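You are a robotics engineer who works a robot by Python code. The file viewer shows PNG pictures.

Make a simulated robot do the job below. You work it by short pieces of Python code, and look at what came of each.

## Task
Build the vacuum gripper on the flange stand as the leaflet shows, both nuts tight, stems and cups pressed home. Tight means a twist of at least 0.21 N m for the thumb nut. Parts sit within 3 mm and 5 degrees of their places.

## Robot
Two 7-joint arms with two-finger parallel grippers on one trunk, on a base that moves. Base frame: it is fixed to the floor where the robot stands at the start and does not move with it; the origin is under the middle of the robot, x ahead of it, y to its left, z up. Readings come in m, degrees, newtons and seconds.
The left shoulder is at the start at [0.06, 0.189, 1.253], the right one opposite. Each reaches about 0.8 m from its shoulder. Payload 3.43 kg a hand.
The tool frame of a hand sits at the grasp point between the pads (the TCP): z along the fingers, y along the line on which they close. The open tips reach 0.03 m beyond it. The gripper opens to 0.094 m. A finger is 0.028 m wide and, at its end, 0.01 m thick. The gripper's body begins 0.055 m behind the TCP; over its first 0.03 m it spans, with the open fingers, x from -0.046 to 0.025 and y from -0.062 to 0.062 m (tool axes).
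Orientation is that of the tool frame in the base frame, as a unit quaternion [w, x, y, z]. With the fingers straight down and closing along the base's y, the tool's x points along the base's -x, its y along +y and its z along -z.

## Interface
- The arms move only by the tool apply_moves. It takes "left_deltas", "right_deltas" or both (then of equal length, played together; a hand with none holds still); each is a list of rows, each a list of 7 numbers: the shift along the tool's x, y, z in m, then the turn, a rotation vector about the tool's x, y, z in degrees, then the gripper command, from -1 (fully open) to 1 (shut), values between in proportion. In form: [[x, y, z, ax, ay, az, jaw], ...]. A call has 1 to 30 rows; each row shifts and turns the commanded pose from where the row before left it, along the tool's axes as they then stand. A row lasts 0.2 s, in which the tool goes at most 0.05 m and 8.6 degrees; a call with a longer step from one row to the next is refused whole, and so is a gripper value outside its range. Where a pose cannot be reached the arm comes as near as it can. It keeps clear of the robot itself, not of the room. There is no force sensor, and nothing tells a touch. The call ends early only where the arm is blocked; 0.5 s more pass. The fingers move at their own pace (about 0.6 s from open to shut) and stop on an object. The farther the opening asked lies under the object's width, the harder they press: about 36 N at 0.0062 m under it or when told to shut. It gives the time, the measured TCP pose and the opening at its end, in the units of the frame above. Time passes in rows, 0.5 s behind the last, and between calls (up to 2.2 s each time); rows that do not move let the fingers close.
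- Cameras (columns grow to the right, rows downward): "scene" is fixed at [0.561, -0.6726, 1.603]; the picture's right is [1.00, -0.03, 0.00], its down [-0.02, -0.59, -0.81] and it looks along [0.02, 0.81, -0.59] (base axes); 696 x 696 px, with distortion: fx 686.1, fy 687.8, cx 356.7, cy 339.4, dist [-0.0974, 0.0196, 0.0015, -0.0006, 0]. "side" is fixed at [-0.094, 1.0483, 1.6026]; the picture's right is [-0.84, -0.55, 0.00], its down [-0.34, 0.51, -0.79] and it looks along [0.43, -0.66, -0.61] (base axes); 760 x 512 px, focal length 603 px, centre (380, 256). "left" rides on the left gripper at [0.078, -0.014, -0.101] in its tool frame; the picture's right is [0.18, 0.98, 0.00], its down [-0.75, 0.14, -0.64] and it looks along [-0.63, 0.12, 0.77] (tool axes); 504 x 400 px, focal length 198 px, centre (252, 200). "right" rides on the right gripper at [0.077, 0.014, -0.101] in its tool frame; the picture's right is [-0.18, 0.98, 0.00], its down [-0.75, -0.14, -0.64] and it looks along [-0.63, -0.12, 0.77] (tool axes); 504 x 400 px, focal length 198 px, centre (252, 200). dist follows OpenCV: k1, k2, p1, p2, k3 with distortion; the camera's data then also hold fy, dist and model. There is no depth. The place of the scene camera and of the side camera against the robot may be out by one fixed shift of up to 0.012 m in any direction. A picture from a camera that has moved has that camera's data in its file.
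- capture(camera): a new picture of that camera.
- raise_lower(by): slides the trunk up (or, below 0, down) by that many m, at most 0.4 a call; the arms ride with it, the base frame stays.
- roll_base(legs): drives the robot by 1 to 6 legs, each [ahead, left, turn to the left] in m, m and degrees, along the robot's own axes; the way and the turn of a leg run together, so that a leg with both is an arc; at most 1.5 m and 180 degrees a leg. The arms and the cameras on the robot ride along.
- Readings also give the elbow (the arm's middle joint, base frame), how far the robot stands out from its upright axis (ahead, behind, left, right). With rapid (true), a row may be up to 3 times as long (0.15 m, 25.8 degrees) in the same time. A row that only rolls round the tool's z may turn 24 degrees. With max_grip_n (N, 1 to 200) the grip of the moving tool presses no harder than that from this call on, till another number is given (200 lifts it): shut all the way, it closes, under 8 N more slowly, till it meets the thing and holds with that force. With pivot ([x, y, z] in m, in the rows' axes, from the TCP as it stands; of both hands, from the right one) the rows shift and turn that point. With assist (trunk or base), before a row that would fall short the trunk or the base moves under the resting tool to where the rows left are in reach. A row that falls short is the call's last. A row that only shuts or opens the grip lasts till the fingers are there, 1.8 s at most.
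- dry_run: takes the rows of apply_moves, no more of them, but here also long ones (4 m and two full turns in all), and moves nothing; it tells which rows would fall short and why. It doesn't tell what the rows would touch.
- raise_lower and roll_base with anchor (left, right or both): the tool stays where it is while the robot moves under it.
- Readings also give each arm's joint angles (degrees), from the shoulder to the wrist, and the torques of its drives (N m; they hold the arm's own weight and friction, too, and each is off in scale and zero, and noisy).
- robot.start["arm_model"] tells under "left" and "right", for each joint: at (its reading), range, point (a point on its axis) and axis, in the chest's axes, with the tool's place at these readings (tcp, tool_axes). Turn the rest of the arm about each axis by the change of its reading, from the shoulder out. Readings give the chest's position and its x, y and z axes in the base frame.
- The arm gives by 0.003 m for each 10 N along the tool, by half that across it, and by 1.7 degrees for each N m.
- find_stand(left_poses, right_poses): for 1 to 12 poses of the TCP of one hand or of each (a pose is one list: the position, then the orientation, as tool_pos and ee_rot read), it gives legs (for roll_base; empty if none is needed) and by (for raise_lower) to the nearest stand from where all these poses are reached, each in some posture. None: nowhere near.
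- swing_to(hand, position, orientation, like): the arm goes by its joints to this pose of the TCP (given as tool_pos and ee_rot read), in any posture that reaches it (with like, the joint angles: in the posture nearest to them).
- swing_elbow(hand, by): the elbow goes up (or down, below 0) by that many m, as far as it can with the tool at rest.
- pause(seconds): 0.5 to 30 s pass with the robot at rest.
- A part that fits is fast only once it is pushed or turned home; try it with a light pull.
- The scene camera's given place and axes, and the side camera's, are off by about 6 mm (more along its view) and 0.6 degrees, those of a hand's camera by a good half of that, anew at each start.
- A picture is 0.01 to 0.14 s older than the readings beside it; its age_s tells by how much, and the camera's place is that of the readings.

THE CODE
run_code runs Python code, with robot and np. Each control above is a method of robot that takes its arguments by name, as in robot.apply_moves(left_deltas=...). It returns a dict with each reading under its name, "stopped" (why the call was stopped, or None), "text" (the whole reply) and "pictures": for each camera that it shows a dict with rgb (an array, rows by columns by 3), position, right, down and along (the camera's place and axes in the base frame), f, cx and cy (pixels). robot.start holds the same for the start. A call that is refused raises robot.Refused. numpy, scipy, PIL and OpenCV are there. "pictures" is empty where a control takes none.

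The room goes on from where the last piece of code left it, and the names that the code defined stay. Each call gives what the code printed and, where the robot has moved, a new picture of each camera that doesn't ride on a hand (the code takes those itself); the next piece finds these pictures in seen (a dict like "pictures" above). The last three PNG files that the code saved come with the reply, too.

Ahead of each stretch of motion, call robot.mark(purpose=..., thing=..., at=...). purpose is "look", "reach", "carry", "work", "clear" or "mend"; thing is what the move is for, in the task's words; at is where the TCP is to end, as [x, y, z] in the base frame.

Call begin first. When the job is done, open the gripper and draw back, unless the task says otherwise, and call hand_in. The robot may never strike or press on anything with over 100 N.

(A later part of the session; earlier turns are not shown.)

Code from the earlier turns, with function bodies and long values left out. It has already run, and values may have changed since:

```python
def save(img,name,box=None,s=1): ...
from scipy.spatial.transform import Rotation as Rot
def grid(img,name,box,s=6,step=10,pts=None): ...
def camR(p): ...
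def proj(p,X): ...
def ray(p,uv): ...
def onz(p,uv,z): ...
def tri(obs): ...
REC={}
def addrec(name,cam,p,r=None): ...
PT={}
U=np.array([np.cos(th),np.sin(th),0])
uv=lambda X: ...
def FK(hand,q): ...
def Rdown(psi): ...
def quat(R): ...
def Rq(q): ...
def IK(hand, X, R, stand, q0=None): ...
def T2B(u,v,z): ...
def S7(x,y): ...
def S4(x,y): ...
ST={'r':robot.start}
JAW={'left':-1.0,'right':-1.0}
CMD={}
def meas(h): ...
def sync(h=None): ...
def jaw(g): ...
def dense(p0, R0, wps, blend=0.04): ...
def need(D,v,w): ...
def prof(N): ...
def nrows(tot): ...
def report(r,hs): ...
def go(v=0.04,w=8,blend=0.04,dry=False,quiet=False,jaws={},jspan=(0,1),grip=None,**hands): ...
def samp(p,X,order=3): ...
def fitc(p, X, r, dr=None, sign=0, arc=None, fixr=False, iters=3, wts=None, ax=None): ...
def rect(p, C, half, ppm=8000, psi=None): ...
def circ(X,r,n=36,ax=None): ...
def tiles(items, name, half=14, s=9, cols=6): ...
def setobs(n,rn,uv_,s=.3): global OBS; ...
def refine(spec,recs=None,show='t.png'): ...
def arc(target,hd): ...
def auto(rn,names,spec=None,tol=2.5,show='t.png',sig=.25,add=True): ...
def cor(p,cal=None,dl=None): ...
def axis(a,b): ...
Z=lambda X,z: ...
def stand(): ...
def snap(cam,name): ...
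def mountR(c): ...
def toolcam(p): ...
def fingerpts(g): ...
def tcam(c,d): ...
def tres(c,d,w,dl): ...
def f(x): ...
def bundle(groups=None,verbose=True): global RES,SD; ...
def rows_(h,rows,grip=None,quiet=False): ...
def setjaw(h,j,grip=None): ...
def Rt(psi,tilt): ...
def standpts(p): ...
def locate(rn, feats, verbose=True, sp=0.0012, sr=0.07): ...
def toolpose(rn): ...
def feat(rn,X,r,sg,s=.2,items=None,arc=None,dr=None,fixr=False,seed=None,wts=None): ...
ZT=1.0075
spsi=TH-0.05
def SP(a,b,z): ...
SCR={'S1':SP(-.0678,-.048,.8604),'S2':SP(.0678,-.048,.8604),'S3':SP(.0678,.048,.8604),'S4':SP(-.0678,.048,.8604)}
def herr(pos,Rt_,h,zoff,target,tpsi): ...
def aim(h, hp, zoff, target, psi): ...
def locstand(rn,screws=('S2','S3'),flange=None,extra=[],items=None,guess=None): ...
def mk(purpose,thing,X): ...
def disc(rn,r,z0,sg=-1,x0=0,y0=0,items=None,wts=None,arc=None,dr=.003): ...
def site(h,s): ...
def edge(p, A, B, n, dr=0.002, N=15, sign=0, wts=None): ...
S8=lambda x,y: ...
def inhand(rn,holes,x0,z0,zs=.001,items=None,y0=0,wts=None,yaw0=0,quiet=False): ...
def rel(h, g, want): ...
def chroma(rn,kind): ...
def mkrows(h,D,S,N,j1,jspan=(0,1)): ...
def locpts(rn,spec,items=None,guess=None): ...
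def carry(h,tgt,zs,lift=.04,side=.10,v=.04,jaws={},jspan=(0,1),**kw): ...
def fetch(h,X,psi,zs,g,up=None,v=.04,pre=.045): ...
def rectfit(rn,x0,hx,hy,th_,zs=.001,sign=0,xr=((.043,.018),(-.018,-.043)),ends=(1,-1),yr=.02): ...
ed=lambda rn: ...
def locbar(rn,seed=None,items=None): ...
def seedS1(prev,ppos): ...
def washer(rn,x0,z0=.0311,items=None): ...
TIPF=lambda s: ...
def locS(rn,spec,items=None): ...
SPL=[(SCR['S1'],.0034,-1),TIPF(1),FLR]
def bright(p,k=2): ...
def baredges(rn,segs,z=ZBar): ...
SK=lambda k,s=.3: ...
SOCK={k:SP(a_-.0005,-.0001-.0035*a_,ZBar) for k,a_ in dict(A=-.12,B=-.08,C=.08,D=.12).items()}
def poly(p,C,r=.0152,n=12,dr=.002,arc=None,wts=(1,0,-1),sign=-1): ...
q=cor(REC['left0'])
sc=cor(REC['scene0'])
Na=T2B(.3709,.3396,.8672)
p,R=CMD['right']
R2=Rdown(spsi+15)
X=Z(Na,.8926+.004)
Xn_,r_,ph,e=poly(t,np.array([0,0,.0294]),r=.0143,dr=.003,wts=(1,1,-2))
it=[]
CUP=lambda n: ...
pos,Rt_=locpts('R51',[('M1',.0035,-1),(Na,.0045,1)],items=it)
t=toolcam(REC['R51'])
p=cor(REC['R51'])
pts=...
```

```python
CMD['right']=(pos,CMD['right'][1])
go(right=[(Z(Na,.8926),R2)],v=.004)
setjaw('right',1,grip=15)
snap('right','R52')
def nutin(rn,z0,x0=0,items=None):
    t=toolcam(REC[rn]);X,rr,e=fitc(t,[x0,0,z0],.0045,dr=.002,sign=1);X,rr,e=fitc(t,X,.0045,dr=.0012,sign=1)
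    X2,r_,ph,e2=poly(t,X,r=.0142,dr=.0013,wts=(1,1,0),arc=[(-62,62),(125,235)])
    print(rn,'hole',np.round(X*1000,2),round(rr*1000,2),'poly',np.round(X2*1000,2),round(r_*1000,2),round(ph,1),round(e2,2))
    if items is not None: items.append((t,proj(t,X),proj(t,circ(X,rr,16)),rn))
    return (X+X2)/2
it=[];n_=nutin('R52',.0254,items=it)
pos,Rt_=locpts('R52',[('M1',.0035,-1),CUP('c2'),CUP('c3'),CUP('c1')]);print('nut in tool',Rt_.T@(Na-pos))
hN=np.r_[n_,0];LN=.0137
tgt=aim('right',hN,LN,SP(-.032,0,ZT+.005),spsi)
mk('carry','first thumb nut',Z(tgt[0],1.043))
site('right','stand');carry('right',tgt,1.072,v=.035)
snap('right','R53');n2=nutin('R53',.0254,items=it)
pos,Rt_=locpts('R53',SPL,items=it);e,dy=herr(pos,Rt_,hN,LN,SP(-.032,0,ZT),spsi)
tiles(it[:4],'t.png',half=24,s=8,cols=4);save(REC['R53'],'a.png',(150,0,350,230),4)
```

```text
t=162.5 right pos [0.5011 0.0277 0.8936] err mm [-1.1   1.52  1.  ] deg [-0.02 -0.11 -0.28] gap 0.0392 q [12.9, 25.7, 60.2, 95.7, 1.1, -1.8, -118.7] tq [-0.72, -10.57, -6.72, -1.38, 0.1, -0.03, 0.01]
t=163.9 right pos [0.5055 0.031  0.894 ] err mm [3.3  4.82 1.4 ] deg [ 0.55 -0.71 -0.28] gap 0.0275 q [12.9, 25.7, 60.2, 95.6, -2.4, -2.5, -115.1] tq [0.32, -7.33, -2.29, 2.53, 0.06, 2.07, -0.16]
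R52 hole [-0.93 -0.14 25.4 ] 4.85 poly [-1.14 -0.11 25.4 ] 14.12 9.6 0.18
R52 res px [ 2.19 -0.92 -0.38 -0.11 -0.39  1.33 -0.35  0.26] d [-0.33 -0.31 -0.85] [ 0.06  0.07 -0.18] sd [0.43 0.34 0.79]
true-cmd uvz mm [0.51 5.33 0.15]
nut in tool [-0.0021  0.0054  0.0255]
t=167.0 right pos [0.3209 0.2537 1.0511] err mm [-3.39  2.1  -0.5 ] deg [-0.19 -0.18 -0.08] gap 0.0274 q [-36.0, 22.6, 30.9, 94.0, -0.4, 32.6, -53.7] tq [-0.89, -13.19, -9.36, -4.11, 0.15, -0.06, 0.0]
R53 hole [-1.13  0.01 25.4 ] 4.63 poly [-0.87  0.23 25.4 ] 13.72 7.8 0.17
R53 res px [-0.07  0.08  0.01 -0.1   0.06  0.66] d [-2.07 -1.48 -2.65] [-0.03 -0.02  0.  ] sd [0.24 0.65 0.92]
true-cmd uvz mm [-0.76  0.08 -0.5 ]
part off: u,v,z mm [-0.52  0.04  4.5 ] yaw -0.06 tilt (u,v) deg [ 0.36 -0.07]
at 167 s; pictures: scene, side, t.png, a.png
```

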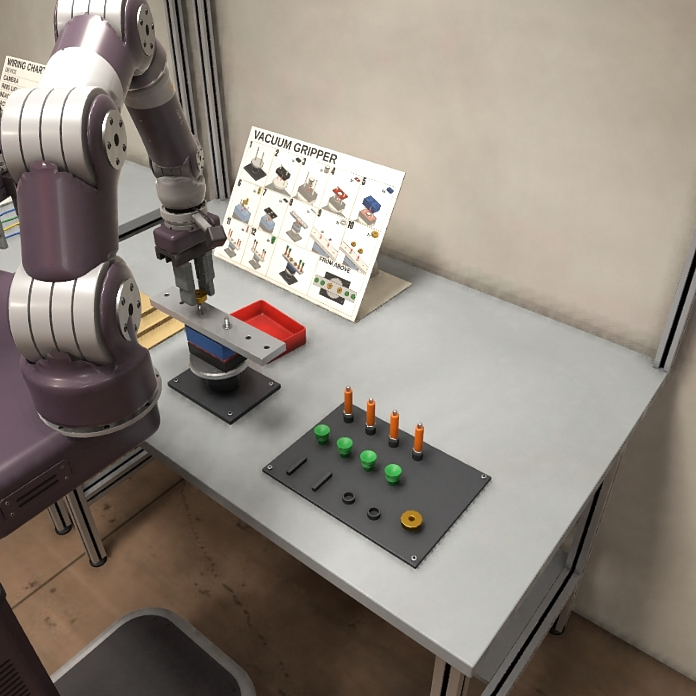

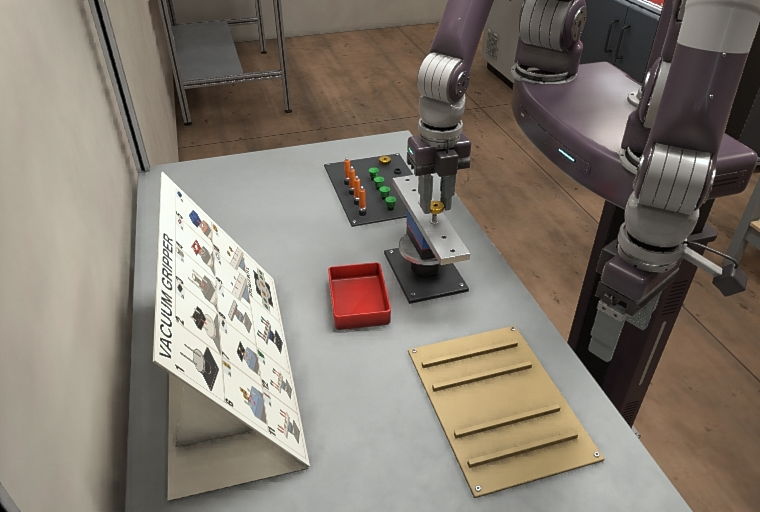

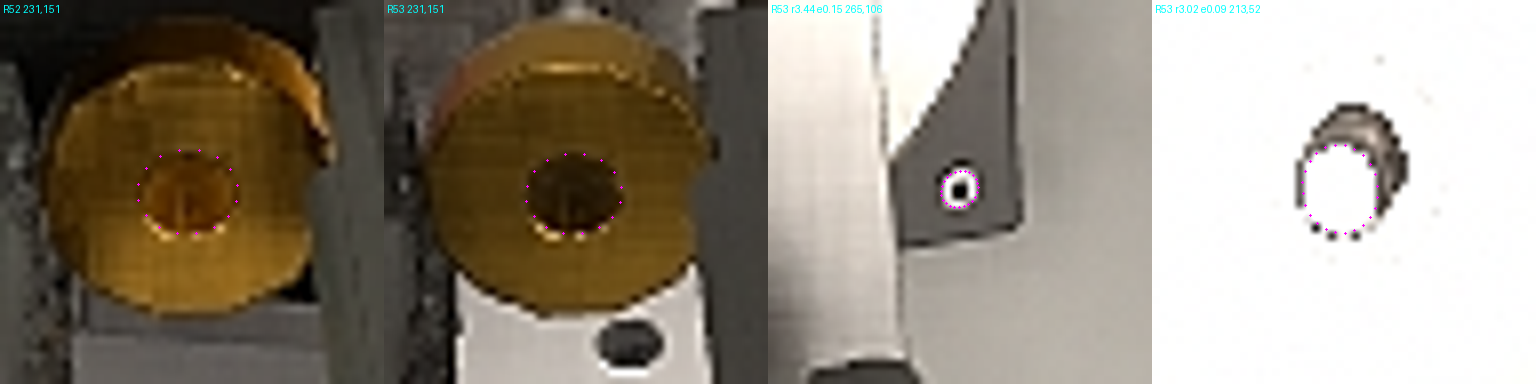

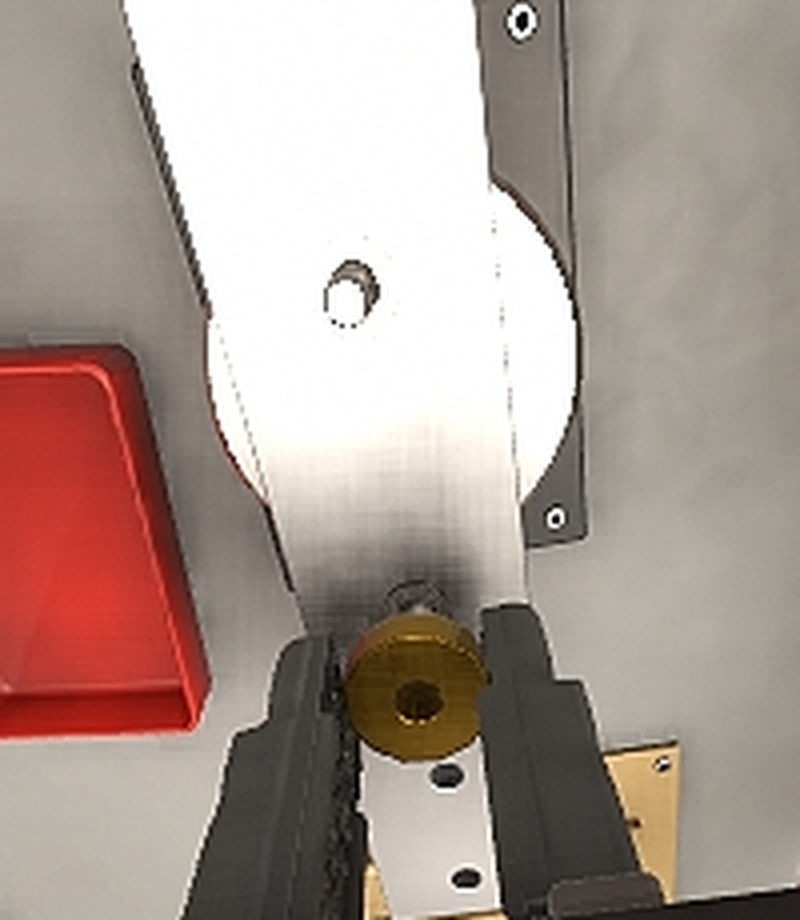

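```python
hN=np.array([-.0010,0,.0254,0])
CMD['right']=(pos,CMD['right'][1])
go(right=[aim('right',hN,LN,SP(-.032,0,ZT+.0015),spsi),aim('right',hN,LN,SP(-.032,0,ZT-.004),spsi)],v=.002,blend=.0005)
snap('right','R54');it=[];n2=nutin('R54',.0254,items=it)
SPL2=SPL+[(SCR['S2'],.0034,-1),SK('B',.4)]
pos,Rt_=locpts('R54',SPL2,items=it);e,dy=herr(pos,Rt_,hN,LN,SP(-.032,0,ZT),spsi)
tiles([(bright(REC[k],1.5),(254,168),None,k) for k in['R53','R54']],'t.png',half=30,s=9)
```

```text
t=168.7 right pos [0.3221 0.2527 1.0424] err mm [-2.24  0.98 -0.2 ] deg [-0.26 -0.39  0.03] gap 0.0274 q [-36.0, 23.5, 31.4, 93.7, -0.7, 31.6, -53.3] tq [-2.4, -12.71, -9.51, -4.81, 0.65, -0.25, -0.06]
R54 hole [-1.15 -0.03 25.4 ] 4.6 poly [-0.86  0.11 25.4 ] 13.78 8.0 0.13
R54 res px [-0.12  0.26 -0.01 -0.11  0.22  0.4   0.19 -0.21] d [-2.21 -2.44 -1.98] [-0.06 -0.03  0.01] sd [0.22 0.45 0.61]
true-cmd uvz mm [-0.08  0.03  0.4 ]
part off: u,v,z mm [ 0.26 -0.01 -3.6 ] yaw -0.08 tilt (u,v) deg [ 0.5  -0.05]
at 169 s; pictures: scene, side, t.png
```

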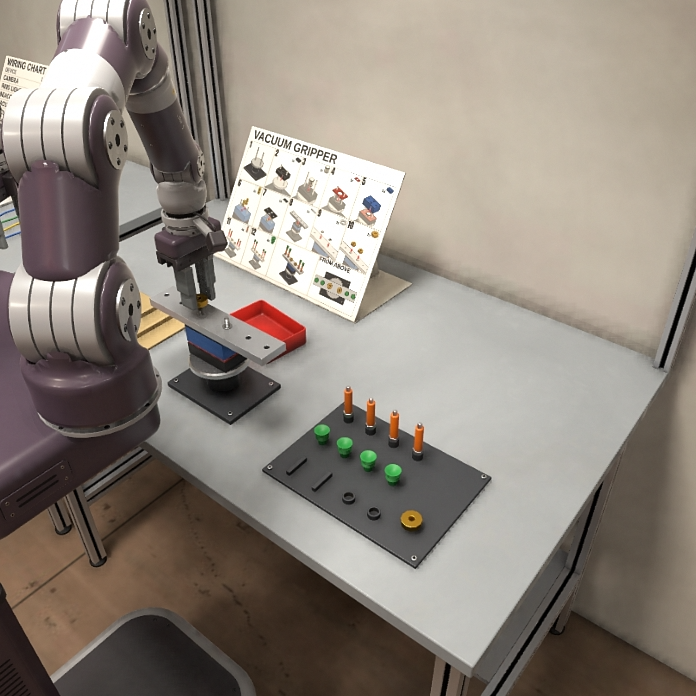

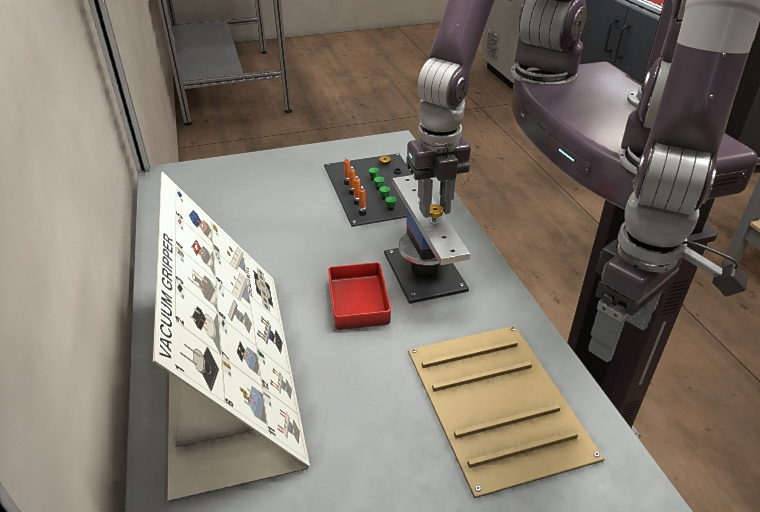

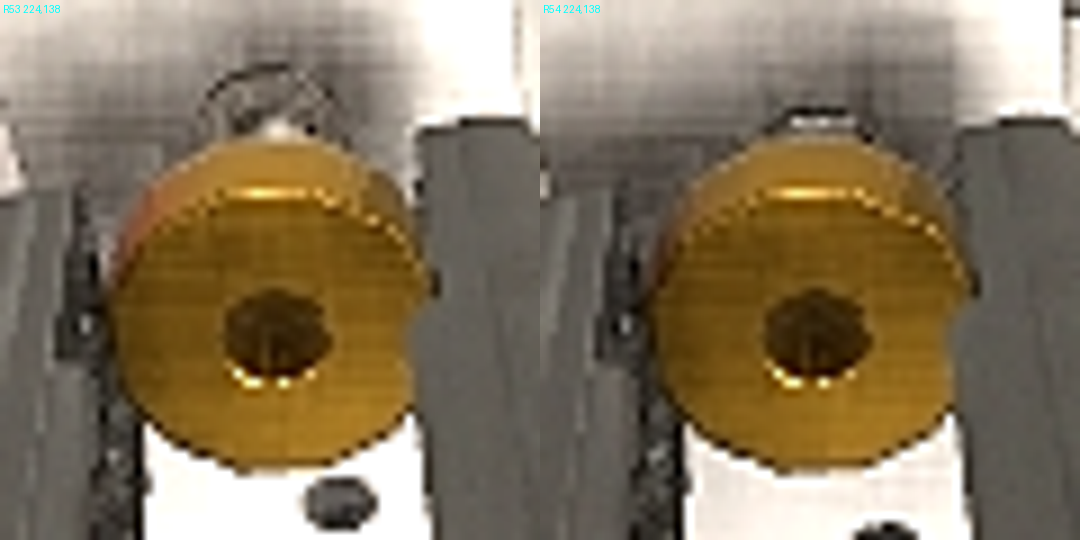

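```python
rows_('right',[[0,0,.00125,0,0,0,1],[0,0,.00125,0,0,0,1]])
snap('right','R55');n2=nutin('R55',.0254)
pos,Rt_=locpts('R55',SPL2,guess=(pos-[0,0,.0015],Rt_));e,dy=herr(pos,Rt_,hN,LN,SP(-.032,0,ZT),spsi)
```

```text
t=169.4 right pos [0.32   0.2524 1.0415] err mm [-4.34  0.68  1.4 ] deg [-0.26 -0.39  0.03] gap 0.0274 q [-36.1, 23.8, 31.5, 93.6, -0.7, 31.4, -53.3] tq [-0.99, -13.13, -9.55, -4.49, 0.25, -0.33, 0.01]
R55 hole [-1.3  -0.15 25.4 ] 4.44 poly [-0.87  0.13 25.4 ] 13.76 7.2 0.15
R55 res px [-0.06  0.12 -0.05 -0.02  0.09  0.39  0.08 -0.05  0.06 -0.32] d [-1.42 -1.89 -2.76] [ 0.   -0.    0.02] sd [0.21 0.28 0.43]
true-cmd uvz mm [-0.01 -0.63  0.96]
part off: u,v,z mm [ 0.33 -0.63 -5.55] yaw -0.02 tilt (u,v) deg [ 0.5 -0. ]
at 169 s; pictures: scene, side
```

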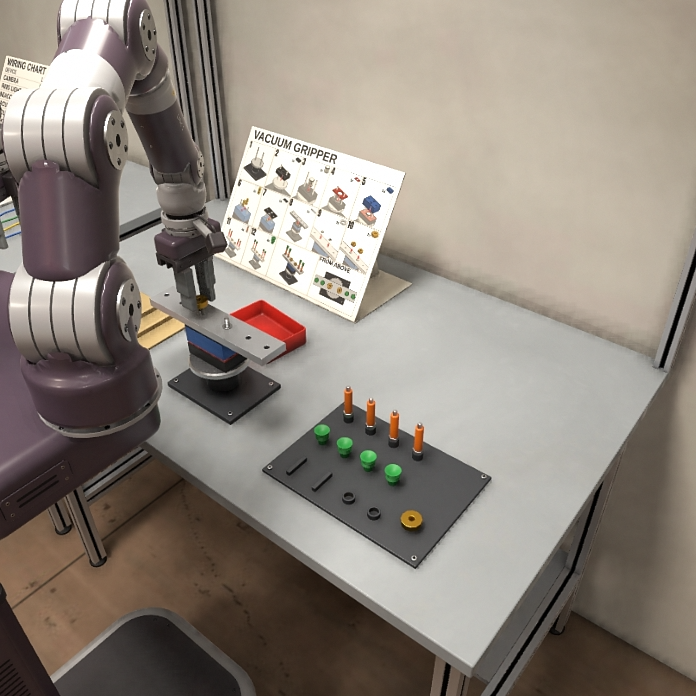

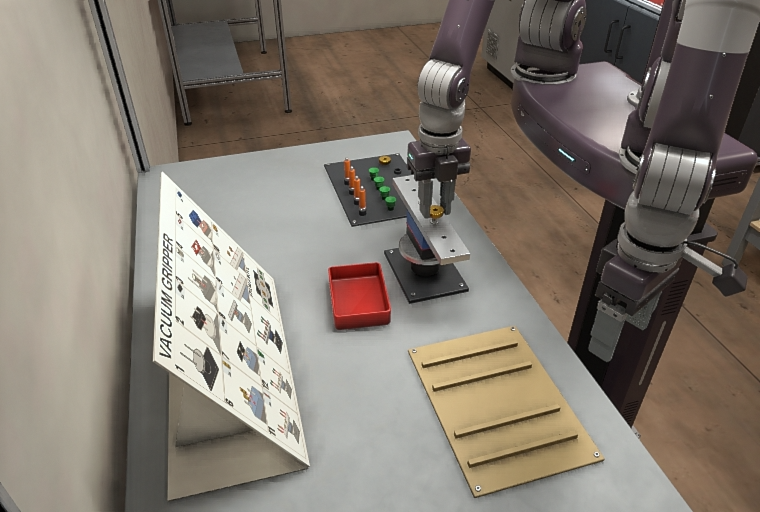

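```python
for k in range(2):
    rows_('right',[[0,0,.0015,0,0,0,1],[0,0,.0015,0,0,0,1]])
    rn='R56%d'%k;snap('right',rn);n2=nutin(rn,.0254)
    last=pos[2];pos,Rt_=locpts(rn,SPL2,guess=(pos-[0,0,.0015],Rt_));e,dy=herr(pos,Rt_,hN,LN,SP(-.032,0,ZT),spsi)
    if last-pos[2]<.002 or ST['r']['right_joint torques'][1]>-11.3: break
```

```text
t=170.1 right pos [0.3212 0.2526 1.0384] err mm [-3.14  0.88  1.3 ] deg [-0.26 -0.39  0.03] gap 0.0274 q [-36.1, 24.2, 31.7, 93.4, -0.8, 31.0, -53.1] tq [-2.15, -12.64, -9.61, -4.86, 0.63, -0.46, -0.07]
R560 hole [-1.17  0.06 25.4 ] 4.58 poly [-0.87  0.11 25.4 ] 13.78 8.0 0.12
R560 res px [-0.06  0.12 -0.02 -0.07  0.19  0.32  0.1  -0.1 ] d [-2.34 -2.3  -1.92] [-0.03 -0.02  0.  ] sd [0.21 0.41 0.57]
true-cmd uvz mm [-0.09 -0.53  0.21]
part off: u,v,z mm [ 0.21 -0.56 -9.29] yaw 0.02 tilt (u,v) deg [ 0.45 -0.05]
t=170.8 right pos [0.3214 0.2524 1.0358] err mm [-2.94  0.68  1.7 ] deg [-0.22 -0.28  0.03] gap 0.0274 q [-36.1, 24.5, 31.8, 93.3, -0.8, 30.6, -53.2] tq [-2.59, -11.19, -9.0, -4.41, 0.66, -0.25, -0.05]
R561 hole [-0.69  0.07 25.4 ] 4.66 poly [-0.49  0.07 25.4 ] 13.76 8.7 0.09
R561 res px [ 0.01  0.04 -0.05 -0.05  0.19  0.45  0.13 -0.13] d [-1.65 -1.82 -1.6 ] [-0.01  0.01 -0.  ] sd [0.21 0.4  0.56]
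true-cmd uvz mm [ 0.28 -0.25  1.4 ]
part off: u,v,z mm [  0.58  -0.21 -11.1 ] yaw -0.02 tilt (u,v) deg [0.44 0.06]
at 171 s; pictures: scene, side
```

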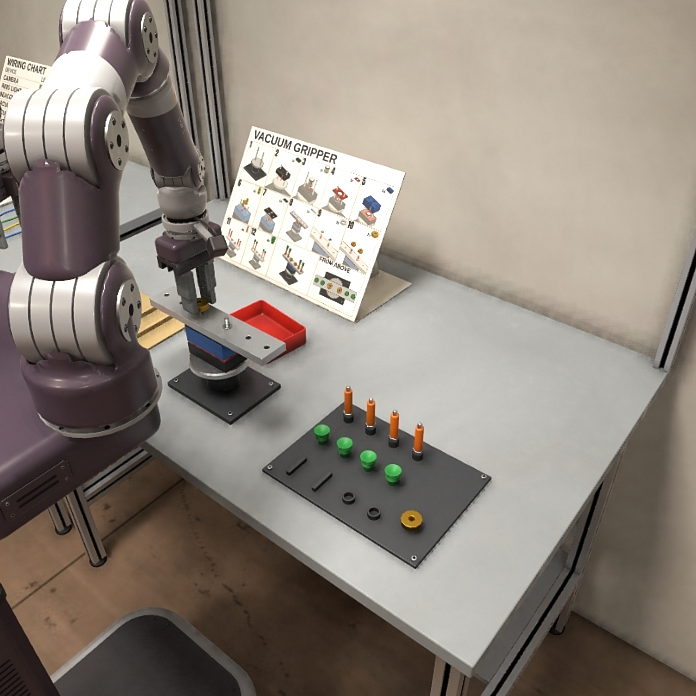

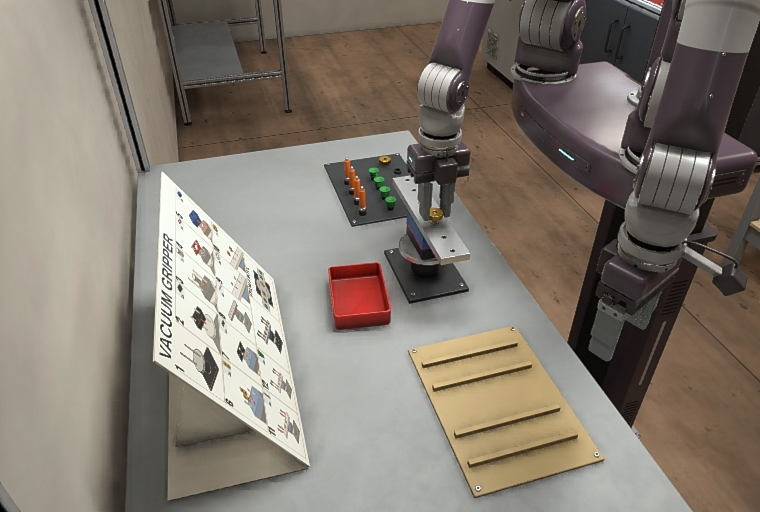

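```python
def roll(h,deg,j=None,pre=[],post=[],pivot=None,grip=None,step=24,dry=False,quiet=False):
    j=JAW[h] if j is None else j
    n=int(np.ceil(abs(deg)/step-1e-9)); w=np.ones(n)
    if n>=6:
        n+=1; w=np.ones(n); w[0]=w[-1]=.5
    d=w/w.sum()*deg
    rows=[list(map(float,q)) for q in pre]+[[0,0,0,0,0,float(a),float(j)] for a in d]+[list(map(float,q)) for q in post]
    kw={}
    if pivot is not None: kw['pivot']=[float(a) for a in pivot]
    if dry: print(robot.dry_run(**{h+'_deltas':rows},**kw)['text']); return
    if grip is not None: kw['max_grip_n']=grip
    r=robot.apply_moves(**{h+'_deltas':rows},**kw); ST['r']=r
    p,R=CMD[h]; pv=np.zeros(3) if pivot is None else np.array(pivot)
    for q in rows:
        c=p+R@pv+R@np.array(q[:3]); R=R@Rot.from_rotvec(np.radians(q[3:6])).as_matrix(); p=c-R@pv
    CMD[h]=(p,R); JAW[h]=rows[-1][6]
    if not quiet or r['stopped']: report(r,[h])
    return r
mk('work','first thumb nut',Z(CMD['right'][0],1.03))
pre=[[.0004,-.0003,.0006,0,0,0,1]]
roll('right',210,pre=pre,pivot=[-.0007,0,0],dry=True)
r=roll('right',210,pre=pre,pivot=[-.0007,0,0])
snap('right','R57');n2=nutin('R57',.0254)
p=cor(REC['R57'])
grid(p,'a.png',(100,0,400,240),4,pts=np.concatenate([standpts(p)[:96]]+[proj(p,circ(SOCK[k],.0046,12)) for k in 'AB']),step=20)
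```

```text
every row is in reach
t=173.4 right pos [0.3201 0.253  1.0342] err mm [-3.95  0.2   0.7 ] deg [-0.13 -0.19  0.07] gap 0.0274 q [-35.9, 24.5, 32.2, 92.9, -0.4, 30.5, 156.3] tq [-1.51, -12.58, -9.67, -5.16, 0.41, -0.81, 0.03]
R57 hole [-0.85 -0.42 25.4 ] 4.62 poly [-0.55 -0.19 25.4 ] 13.69 9.2 0.18
at 173 s; pictures: scene, side, a.png
```

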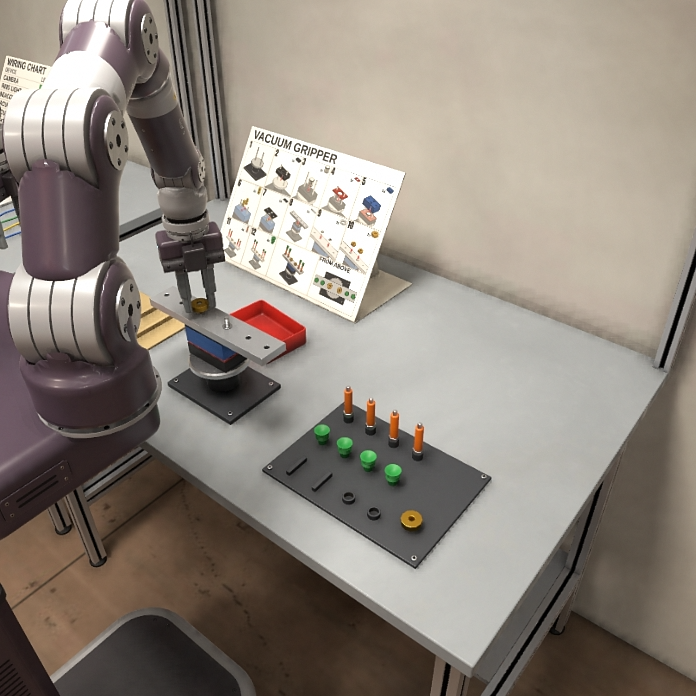

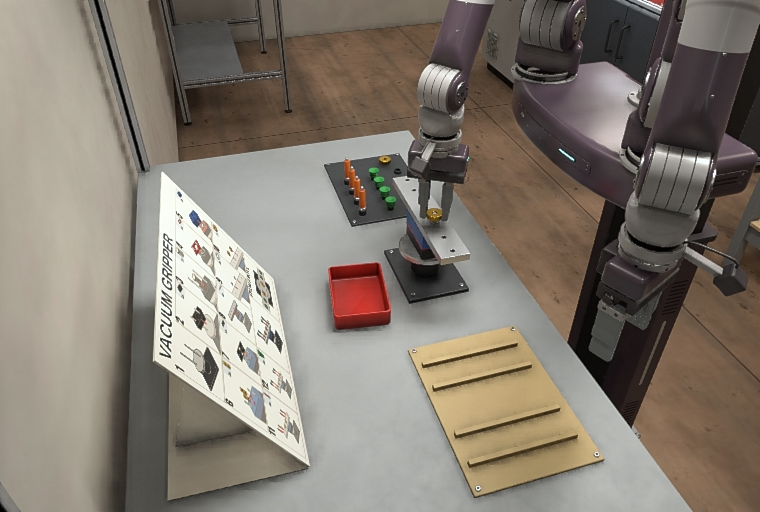

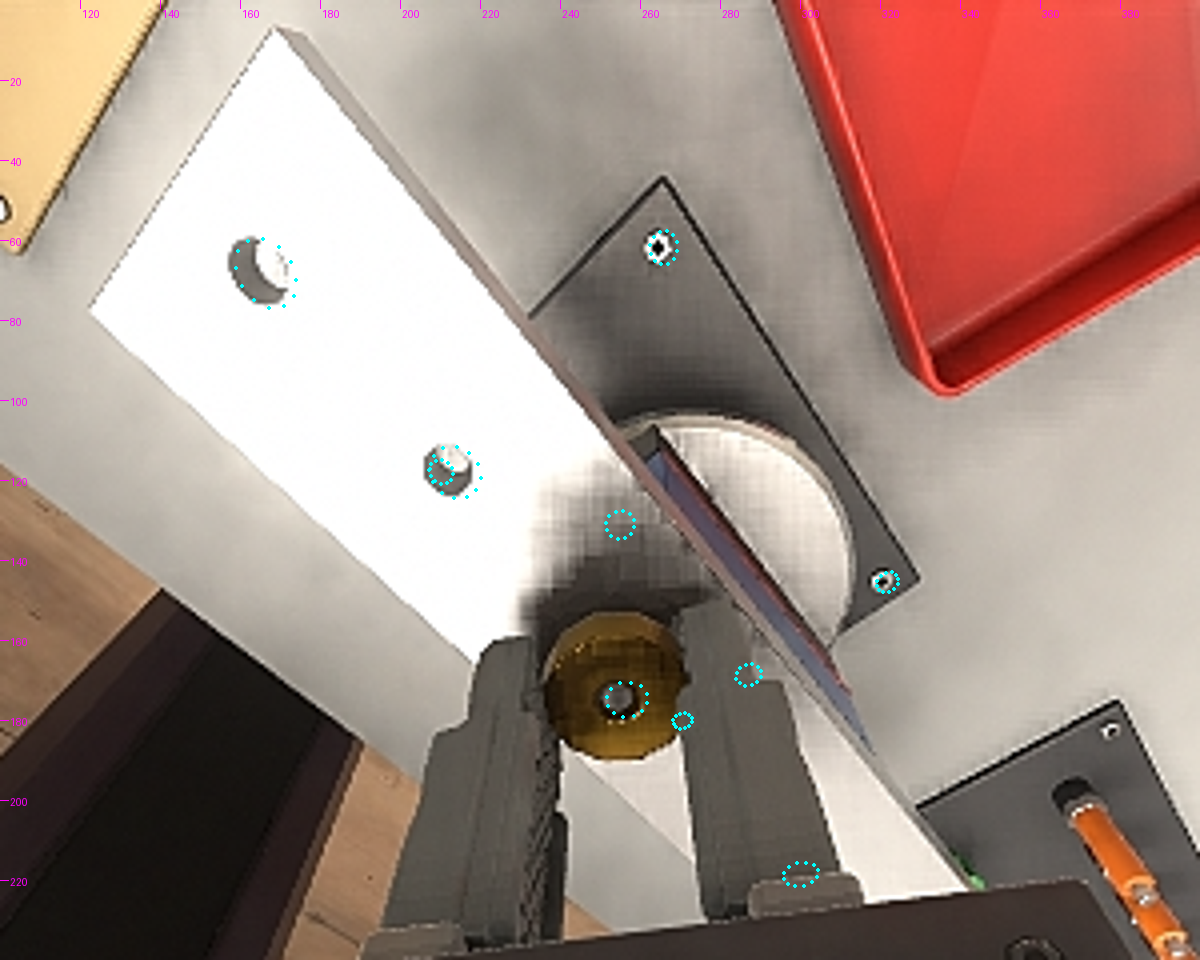

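```python
g0=locate('R57',[feat('R57',SCR['S4'],.0034,-1,seed=(264.5,61.8)),feat('R57',SCR['S3'],.0034,-1,seed=(320.6,145.2)),feat('R57',SOCK['A'],.0046,1,seed=(164.5,67.5),dr=.001),feat('R57',SOCK['B'],.0046,1,seed=(211.9,117.3),dr=.001)],sp=.002)
SPB=[(SCR['S4'],.0034,-1),(SCR['S3'],.0034,-1),SK('A'),SK('B')]
it=[];pos,Rt_=locpts('R57',SPB,guess=g0,items=it);hN2=np.r_[n2,0];e,dy=herr(pos,Rt_,hN2,LN,SP(-.032,0,ZT),spsi)
StudL=SP(-.032,0,0)
p,R=CMD['right']
rows_('right',[[0,0,0,0,0,0,jaw(.04)]])
snap('right','R58');n3=nutin('R58',.0254);pos,Rt_=locpts('R58',SPB,guess=(pos,Rt_));e,dy=herr(pos,Rt_,np.r_[n3,0],LN,SP(-.032,0,ZT),spsi)
t=toolcam(REC['R58']);print(poly(t,n3,r=.0142,dr=.0013,wts=(1,1,-1)))
tiles([(bright(REC[k],1.5),(254,172),None,k) for k in['R57','R58']],'t.png',half=26,s=11)
roll('right',-315,dry=True)
```

```text
R57 res px [ 0.22 -0.05  0.06 -0.09 -0.01  0.15 -0.13 -0.09] d [ 1.44  1.15 -1.18] [0.04 0.08 0.01] sd [0.3  0.28 0.36]
R57 res px [ 0.19 -0.02  0.03 -0.1  -0.06  0.22 -0.2  -0.08] d [ 1.57  1.17 -1.29] [0.03 0.06 0.  ] sd [0.32 0.33 0.42]
true-cmd uvz mm [-1.21  0.27  1.7 ]
part off: u,v,z mm [ -0.53   0.27 -11.4 ] yaw -30.02 tilt (u,v) deg [ 0.2  -0.06]
t=174.2 right pos [0.3204 0.2539 1.0344] err mm [-3.65  1.1   0.9 ] deg [-0.22 -0.12  0.07] gap 0.0403 q [-36.0, 24.6, 32.2, 92.8, -0.4, 30.5, 156.4] tq [-0.98, -12.43, -9.38, -4.38, 0.14, 0.02, -0.02]
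R58 hole [-2.37 -0.05 25.4 ] 4.62 poly [-2.25 -0.14 25.4 ] 13.72 7.9 0.18
R58 res px [ 0.14  0.03 -0.09 -0.02 -0.03 -0.1  -0.03  0.08] d [ 1.34 -0.3  -0.96] [-0.   -0.    0.03] sd [0.3  0.31 0.41]
true-cmd uvz mm [-2.19  0.49  0.67]
part off: u,v,z mm [  0.04  -0.14 -12.42] yaw -29.98 tilt (u,v) deg [ 0.27 -0.05]
(array([-0.0023, -0.0001,  0.0254]), np.float64(0.013698060930768596), np.float64(5.9703700280738445), 0.1997758447714309)
every row is in reach
at 174 s; pictures: scene, side, t.png
```

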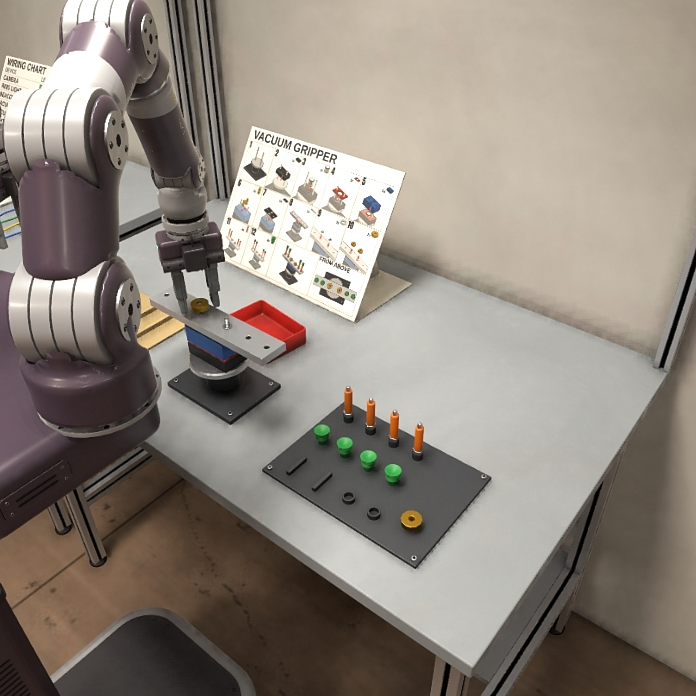

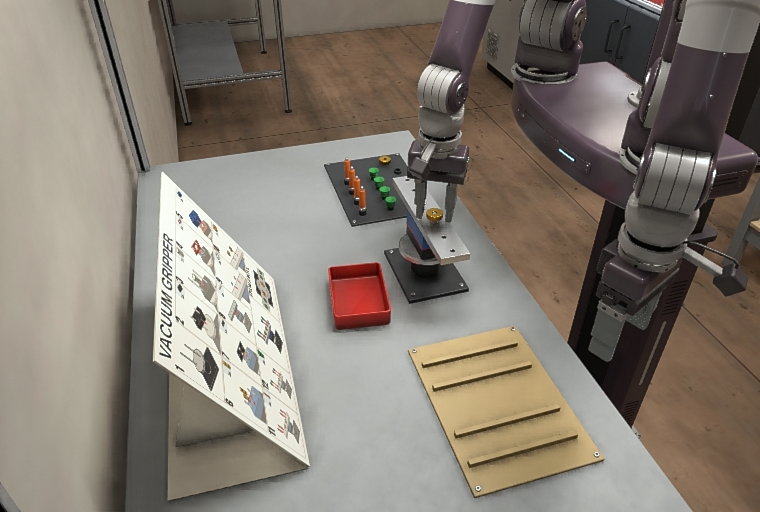

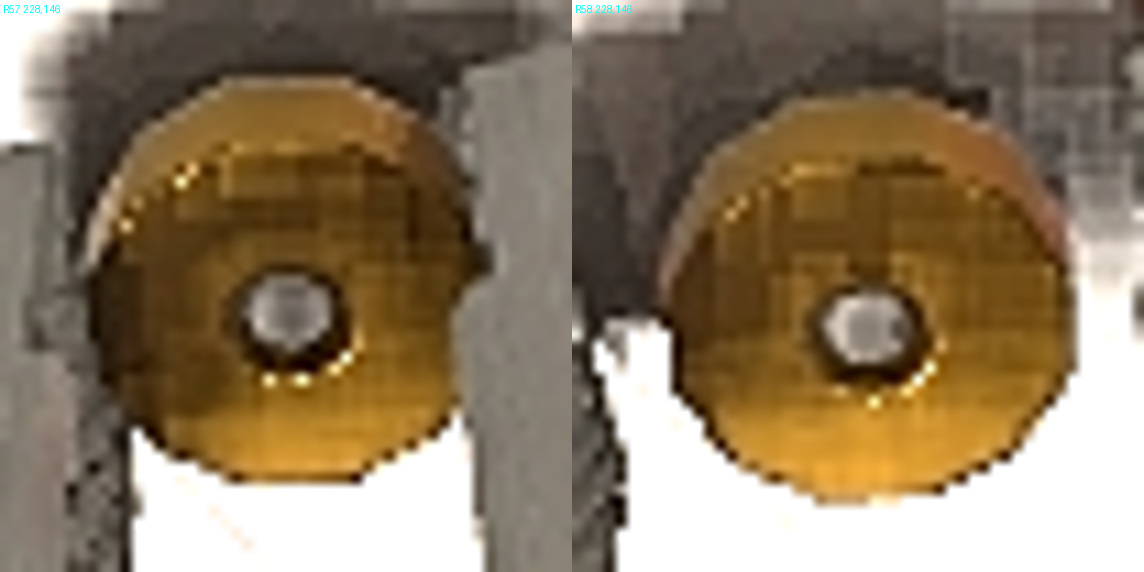

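```python
CMD['right']=(pos,CMD['right'][1])
r=roll('right',-318,pre=[[-.0013,-.0001,.0012,0,0,0,JAW['right']]])
snap('right','R59');n3=nutin('R59',.0242,x0=-.001)
p=cor(REC['R59'])
grid(p,'a.png',(100,0,400,240),4,pts=np.concatenate([standpts(p)[:96]]+[proj(p,circ(SOCK[k],.0046,12)) for k in 'ABCD']),step=20)
```

```text
t=177.8 right pos [0.3193 0.2531 1.034 ] err mm [-3.73 -0.22  1.03] deg [-0.22 -0.29 -0.06] gap 0.0403 q [-36.0, 24.7, 32.2, 93.0, -0.4, 30.2, -161.5] tq [-0.81, -12.38, -9.46, -4.44, 0.2, 0.01, 0.01]
R59 hole [-1.32  0.63 24.2 ] 4.72 poly [-1.69  0.41 24.2 ] 13.68 -4.2 0.14
at 178 s; pictures: scene, side, a.png
```

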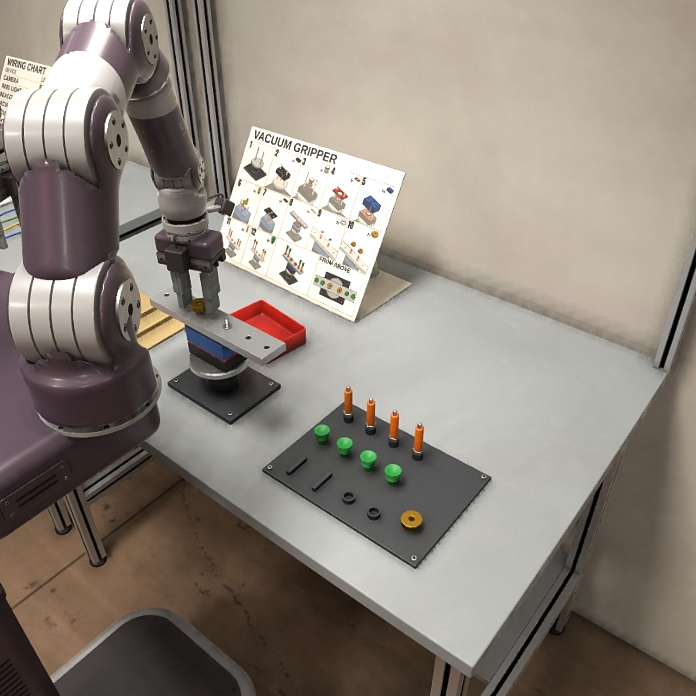

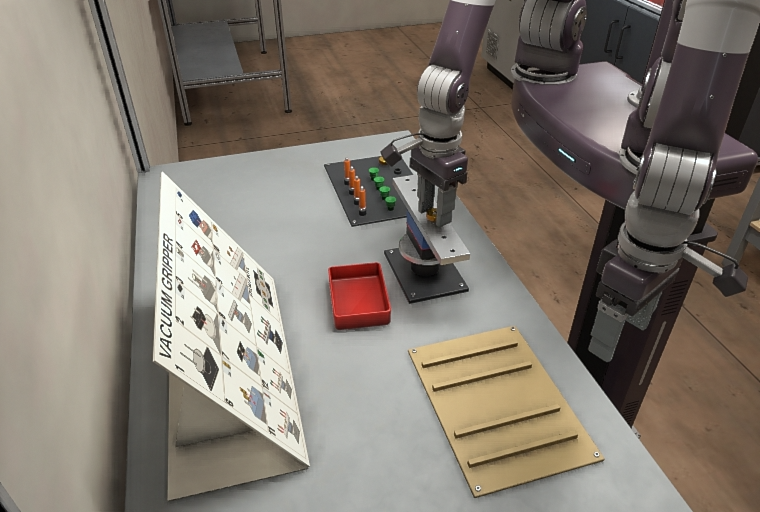

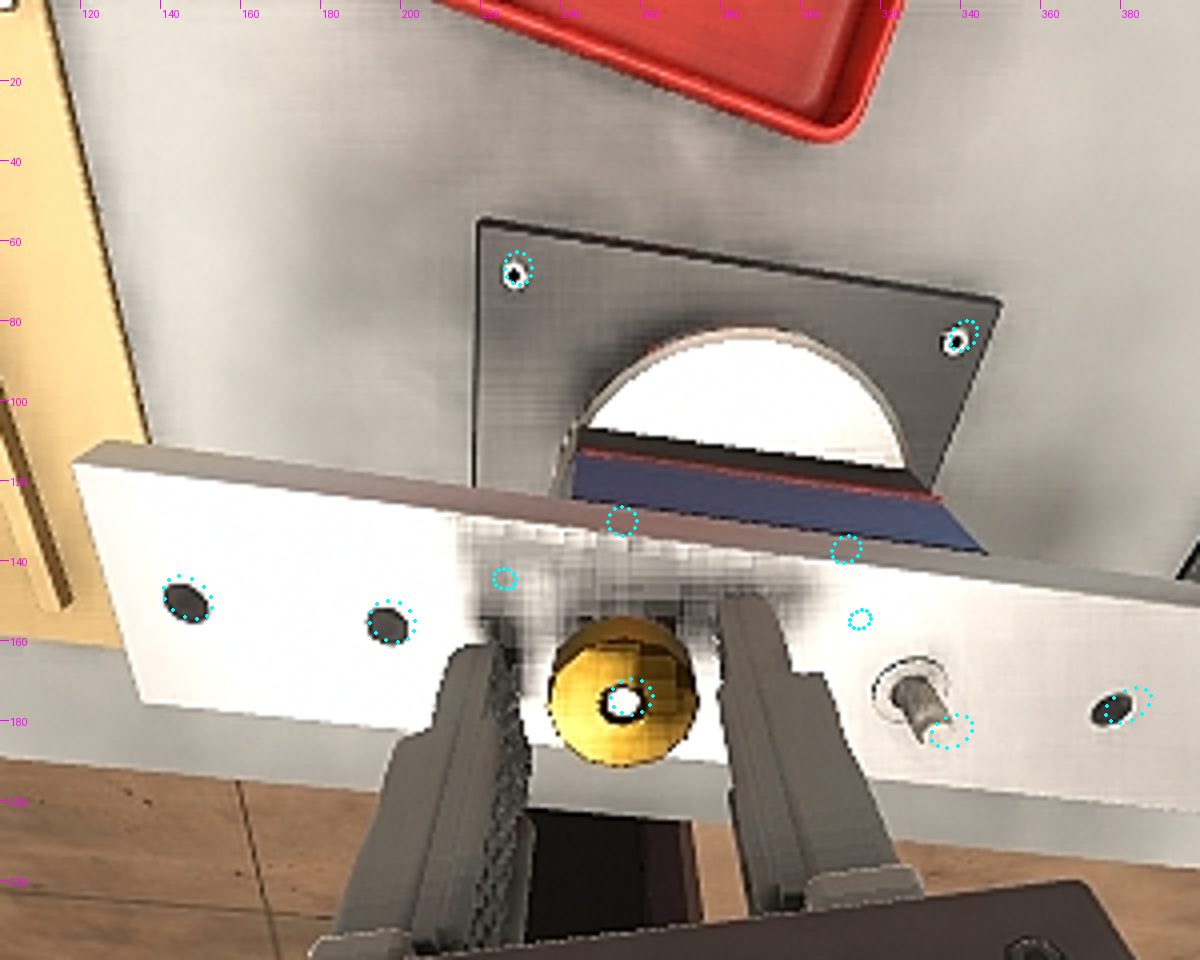

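```python
SPA=[(SCR['S4'],.0034,-1),(SCR['S3'],.0034,-1),SK('A'),SK('B'),SK('C')]
g0=locate('R59',[feat('R59',SCR['S4'],.0034,-1,seed=(228.7,68.7)),feat('R59',SCR['S3'],.0034,-1,seed=(338.8,85.2)),feat('R59',SOCK['A'],.0046,1,seed=(146.5,150.5),dr=.001)],sp=.002)
pos,Rt_=locpts('R59',SPA,guess=g0)
def nutz(rn,C,z0):
    # height of the nut's top, its centre being on the stud's axis
    p=cor(REC[rn]);X,rr,e=fitc(p,Z(C,z0),.0046,dr=.0012,sign=1);X2,r_,ph,e2=poly(p,Z(C,z0),r=.014,dr=.0018,wts=(1,1,-1));out=[]
    for Y in(X,X2):
        d=Y-p['position'];t=((C-p['position'])[:2]@d[:2])/(d[:2]@d[:2]);out.append(p['position'][2]+t*d[2])
    print(rn,'nut top - stud tip mm',np.round((np.array(out)-ZT)*1000,2),'phase',round(ph,1));return out[1]
nutz('R58',StudL,1.009);nutz('R59',StudL,1.009)
rows_('right',[[-.0005,.0005,0,0,0,0,JAW['right']],[0,0,0,0,0,0,1]],grip=15)
r=roll('right',318,pre=[[0,0,.0008,0,0,0,1]])
snap('right','R60');pos,Rt_=locpts('R60',SPB,guess=(CMD['right'][0]+CMD['right'][1]@[0,0,0],CMD['right'][1]));n3=nutin('R60',.0242,x0=-.001);nutz('R60',StudL,1.0075)
tiles([(bright(REC[k],1.3),(254,172),None,k) for k in['R58','R60']],'t.png',half=26,s=11)
```

```text
R59 res px [-0.05 -0.08  0.02  0.    0.03  0.05] d [ 1.71 -0.48 -2.58] [ 0.03  0.01 -0.01] sd [0.35 0.27 0.34]
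R59 res px [-0.05 -0.06 -0.02  0.03  0.05  0.04  0.    0.08  0.1  -0.1 ] d [ 1.79 -0.51 -2.72] [ 0.01  0.   -0.03] sd [0.29 0.24 0.27]
true-cmd uvz mm [ 0.03  0.78 -0.29]
R58 nut top - stud tip mm [1.43 1.33] phase -14.6
R59 nut top - stud tip mm [0.79 1.39] phase 12.4
t=179.0 right pos [0.3214 0.2535 1.0332] err mm [-1.92  0.83  0.23] deg [-0.16 -0.38 -0.22] gap 0.0273 q [-36.0, 24.5, 32.3, 93.3, -0.5, 29.9, -161.3] tq [-1.14, -12.69, -10.01, -4.73, 0.12, -0.17, 0.0]
t=182.6 right pos [0.322  0.2521 1.0312] err mm [-1.32 -0.57 -0.97] deg [ 0.03 -0.16 -0.09] gap 0.0273 q [-35.8, 24.3, 33.1, 92.8, -0.1, 29.8, 155.9] tq [-1.03, -13.28, -9.63, -4.4, 0.33, -0.2, 0.0]
R60 res px [ 0.06  0.   -0.02 -0.02 -0.01 -0.02 -0.03  0.05] d [ 1.88  0.88 -0.48] [0.   0.01 0.01] sd [0.29 0.3  0.39]
true-cmd uvz mm [-0.01  0.23 -0.74]
R60 hole [-1.05 -0.41 24.2 ] 4.47 poly [-0.61 -0.32 24.2 ] 13.78 -9.3 0.22
R60 nut top - stud tip mm [ 0.65 -0.05] phase -2.8
at 183 s; pictures: scene, side, t.png
```

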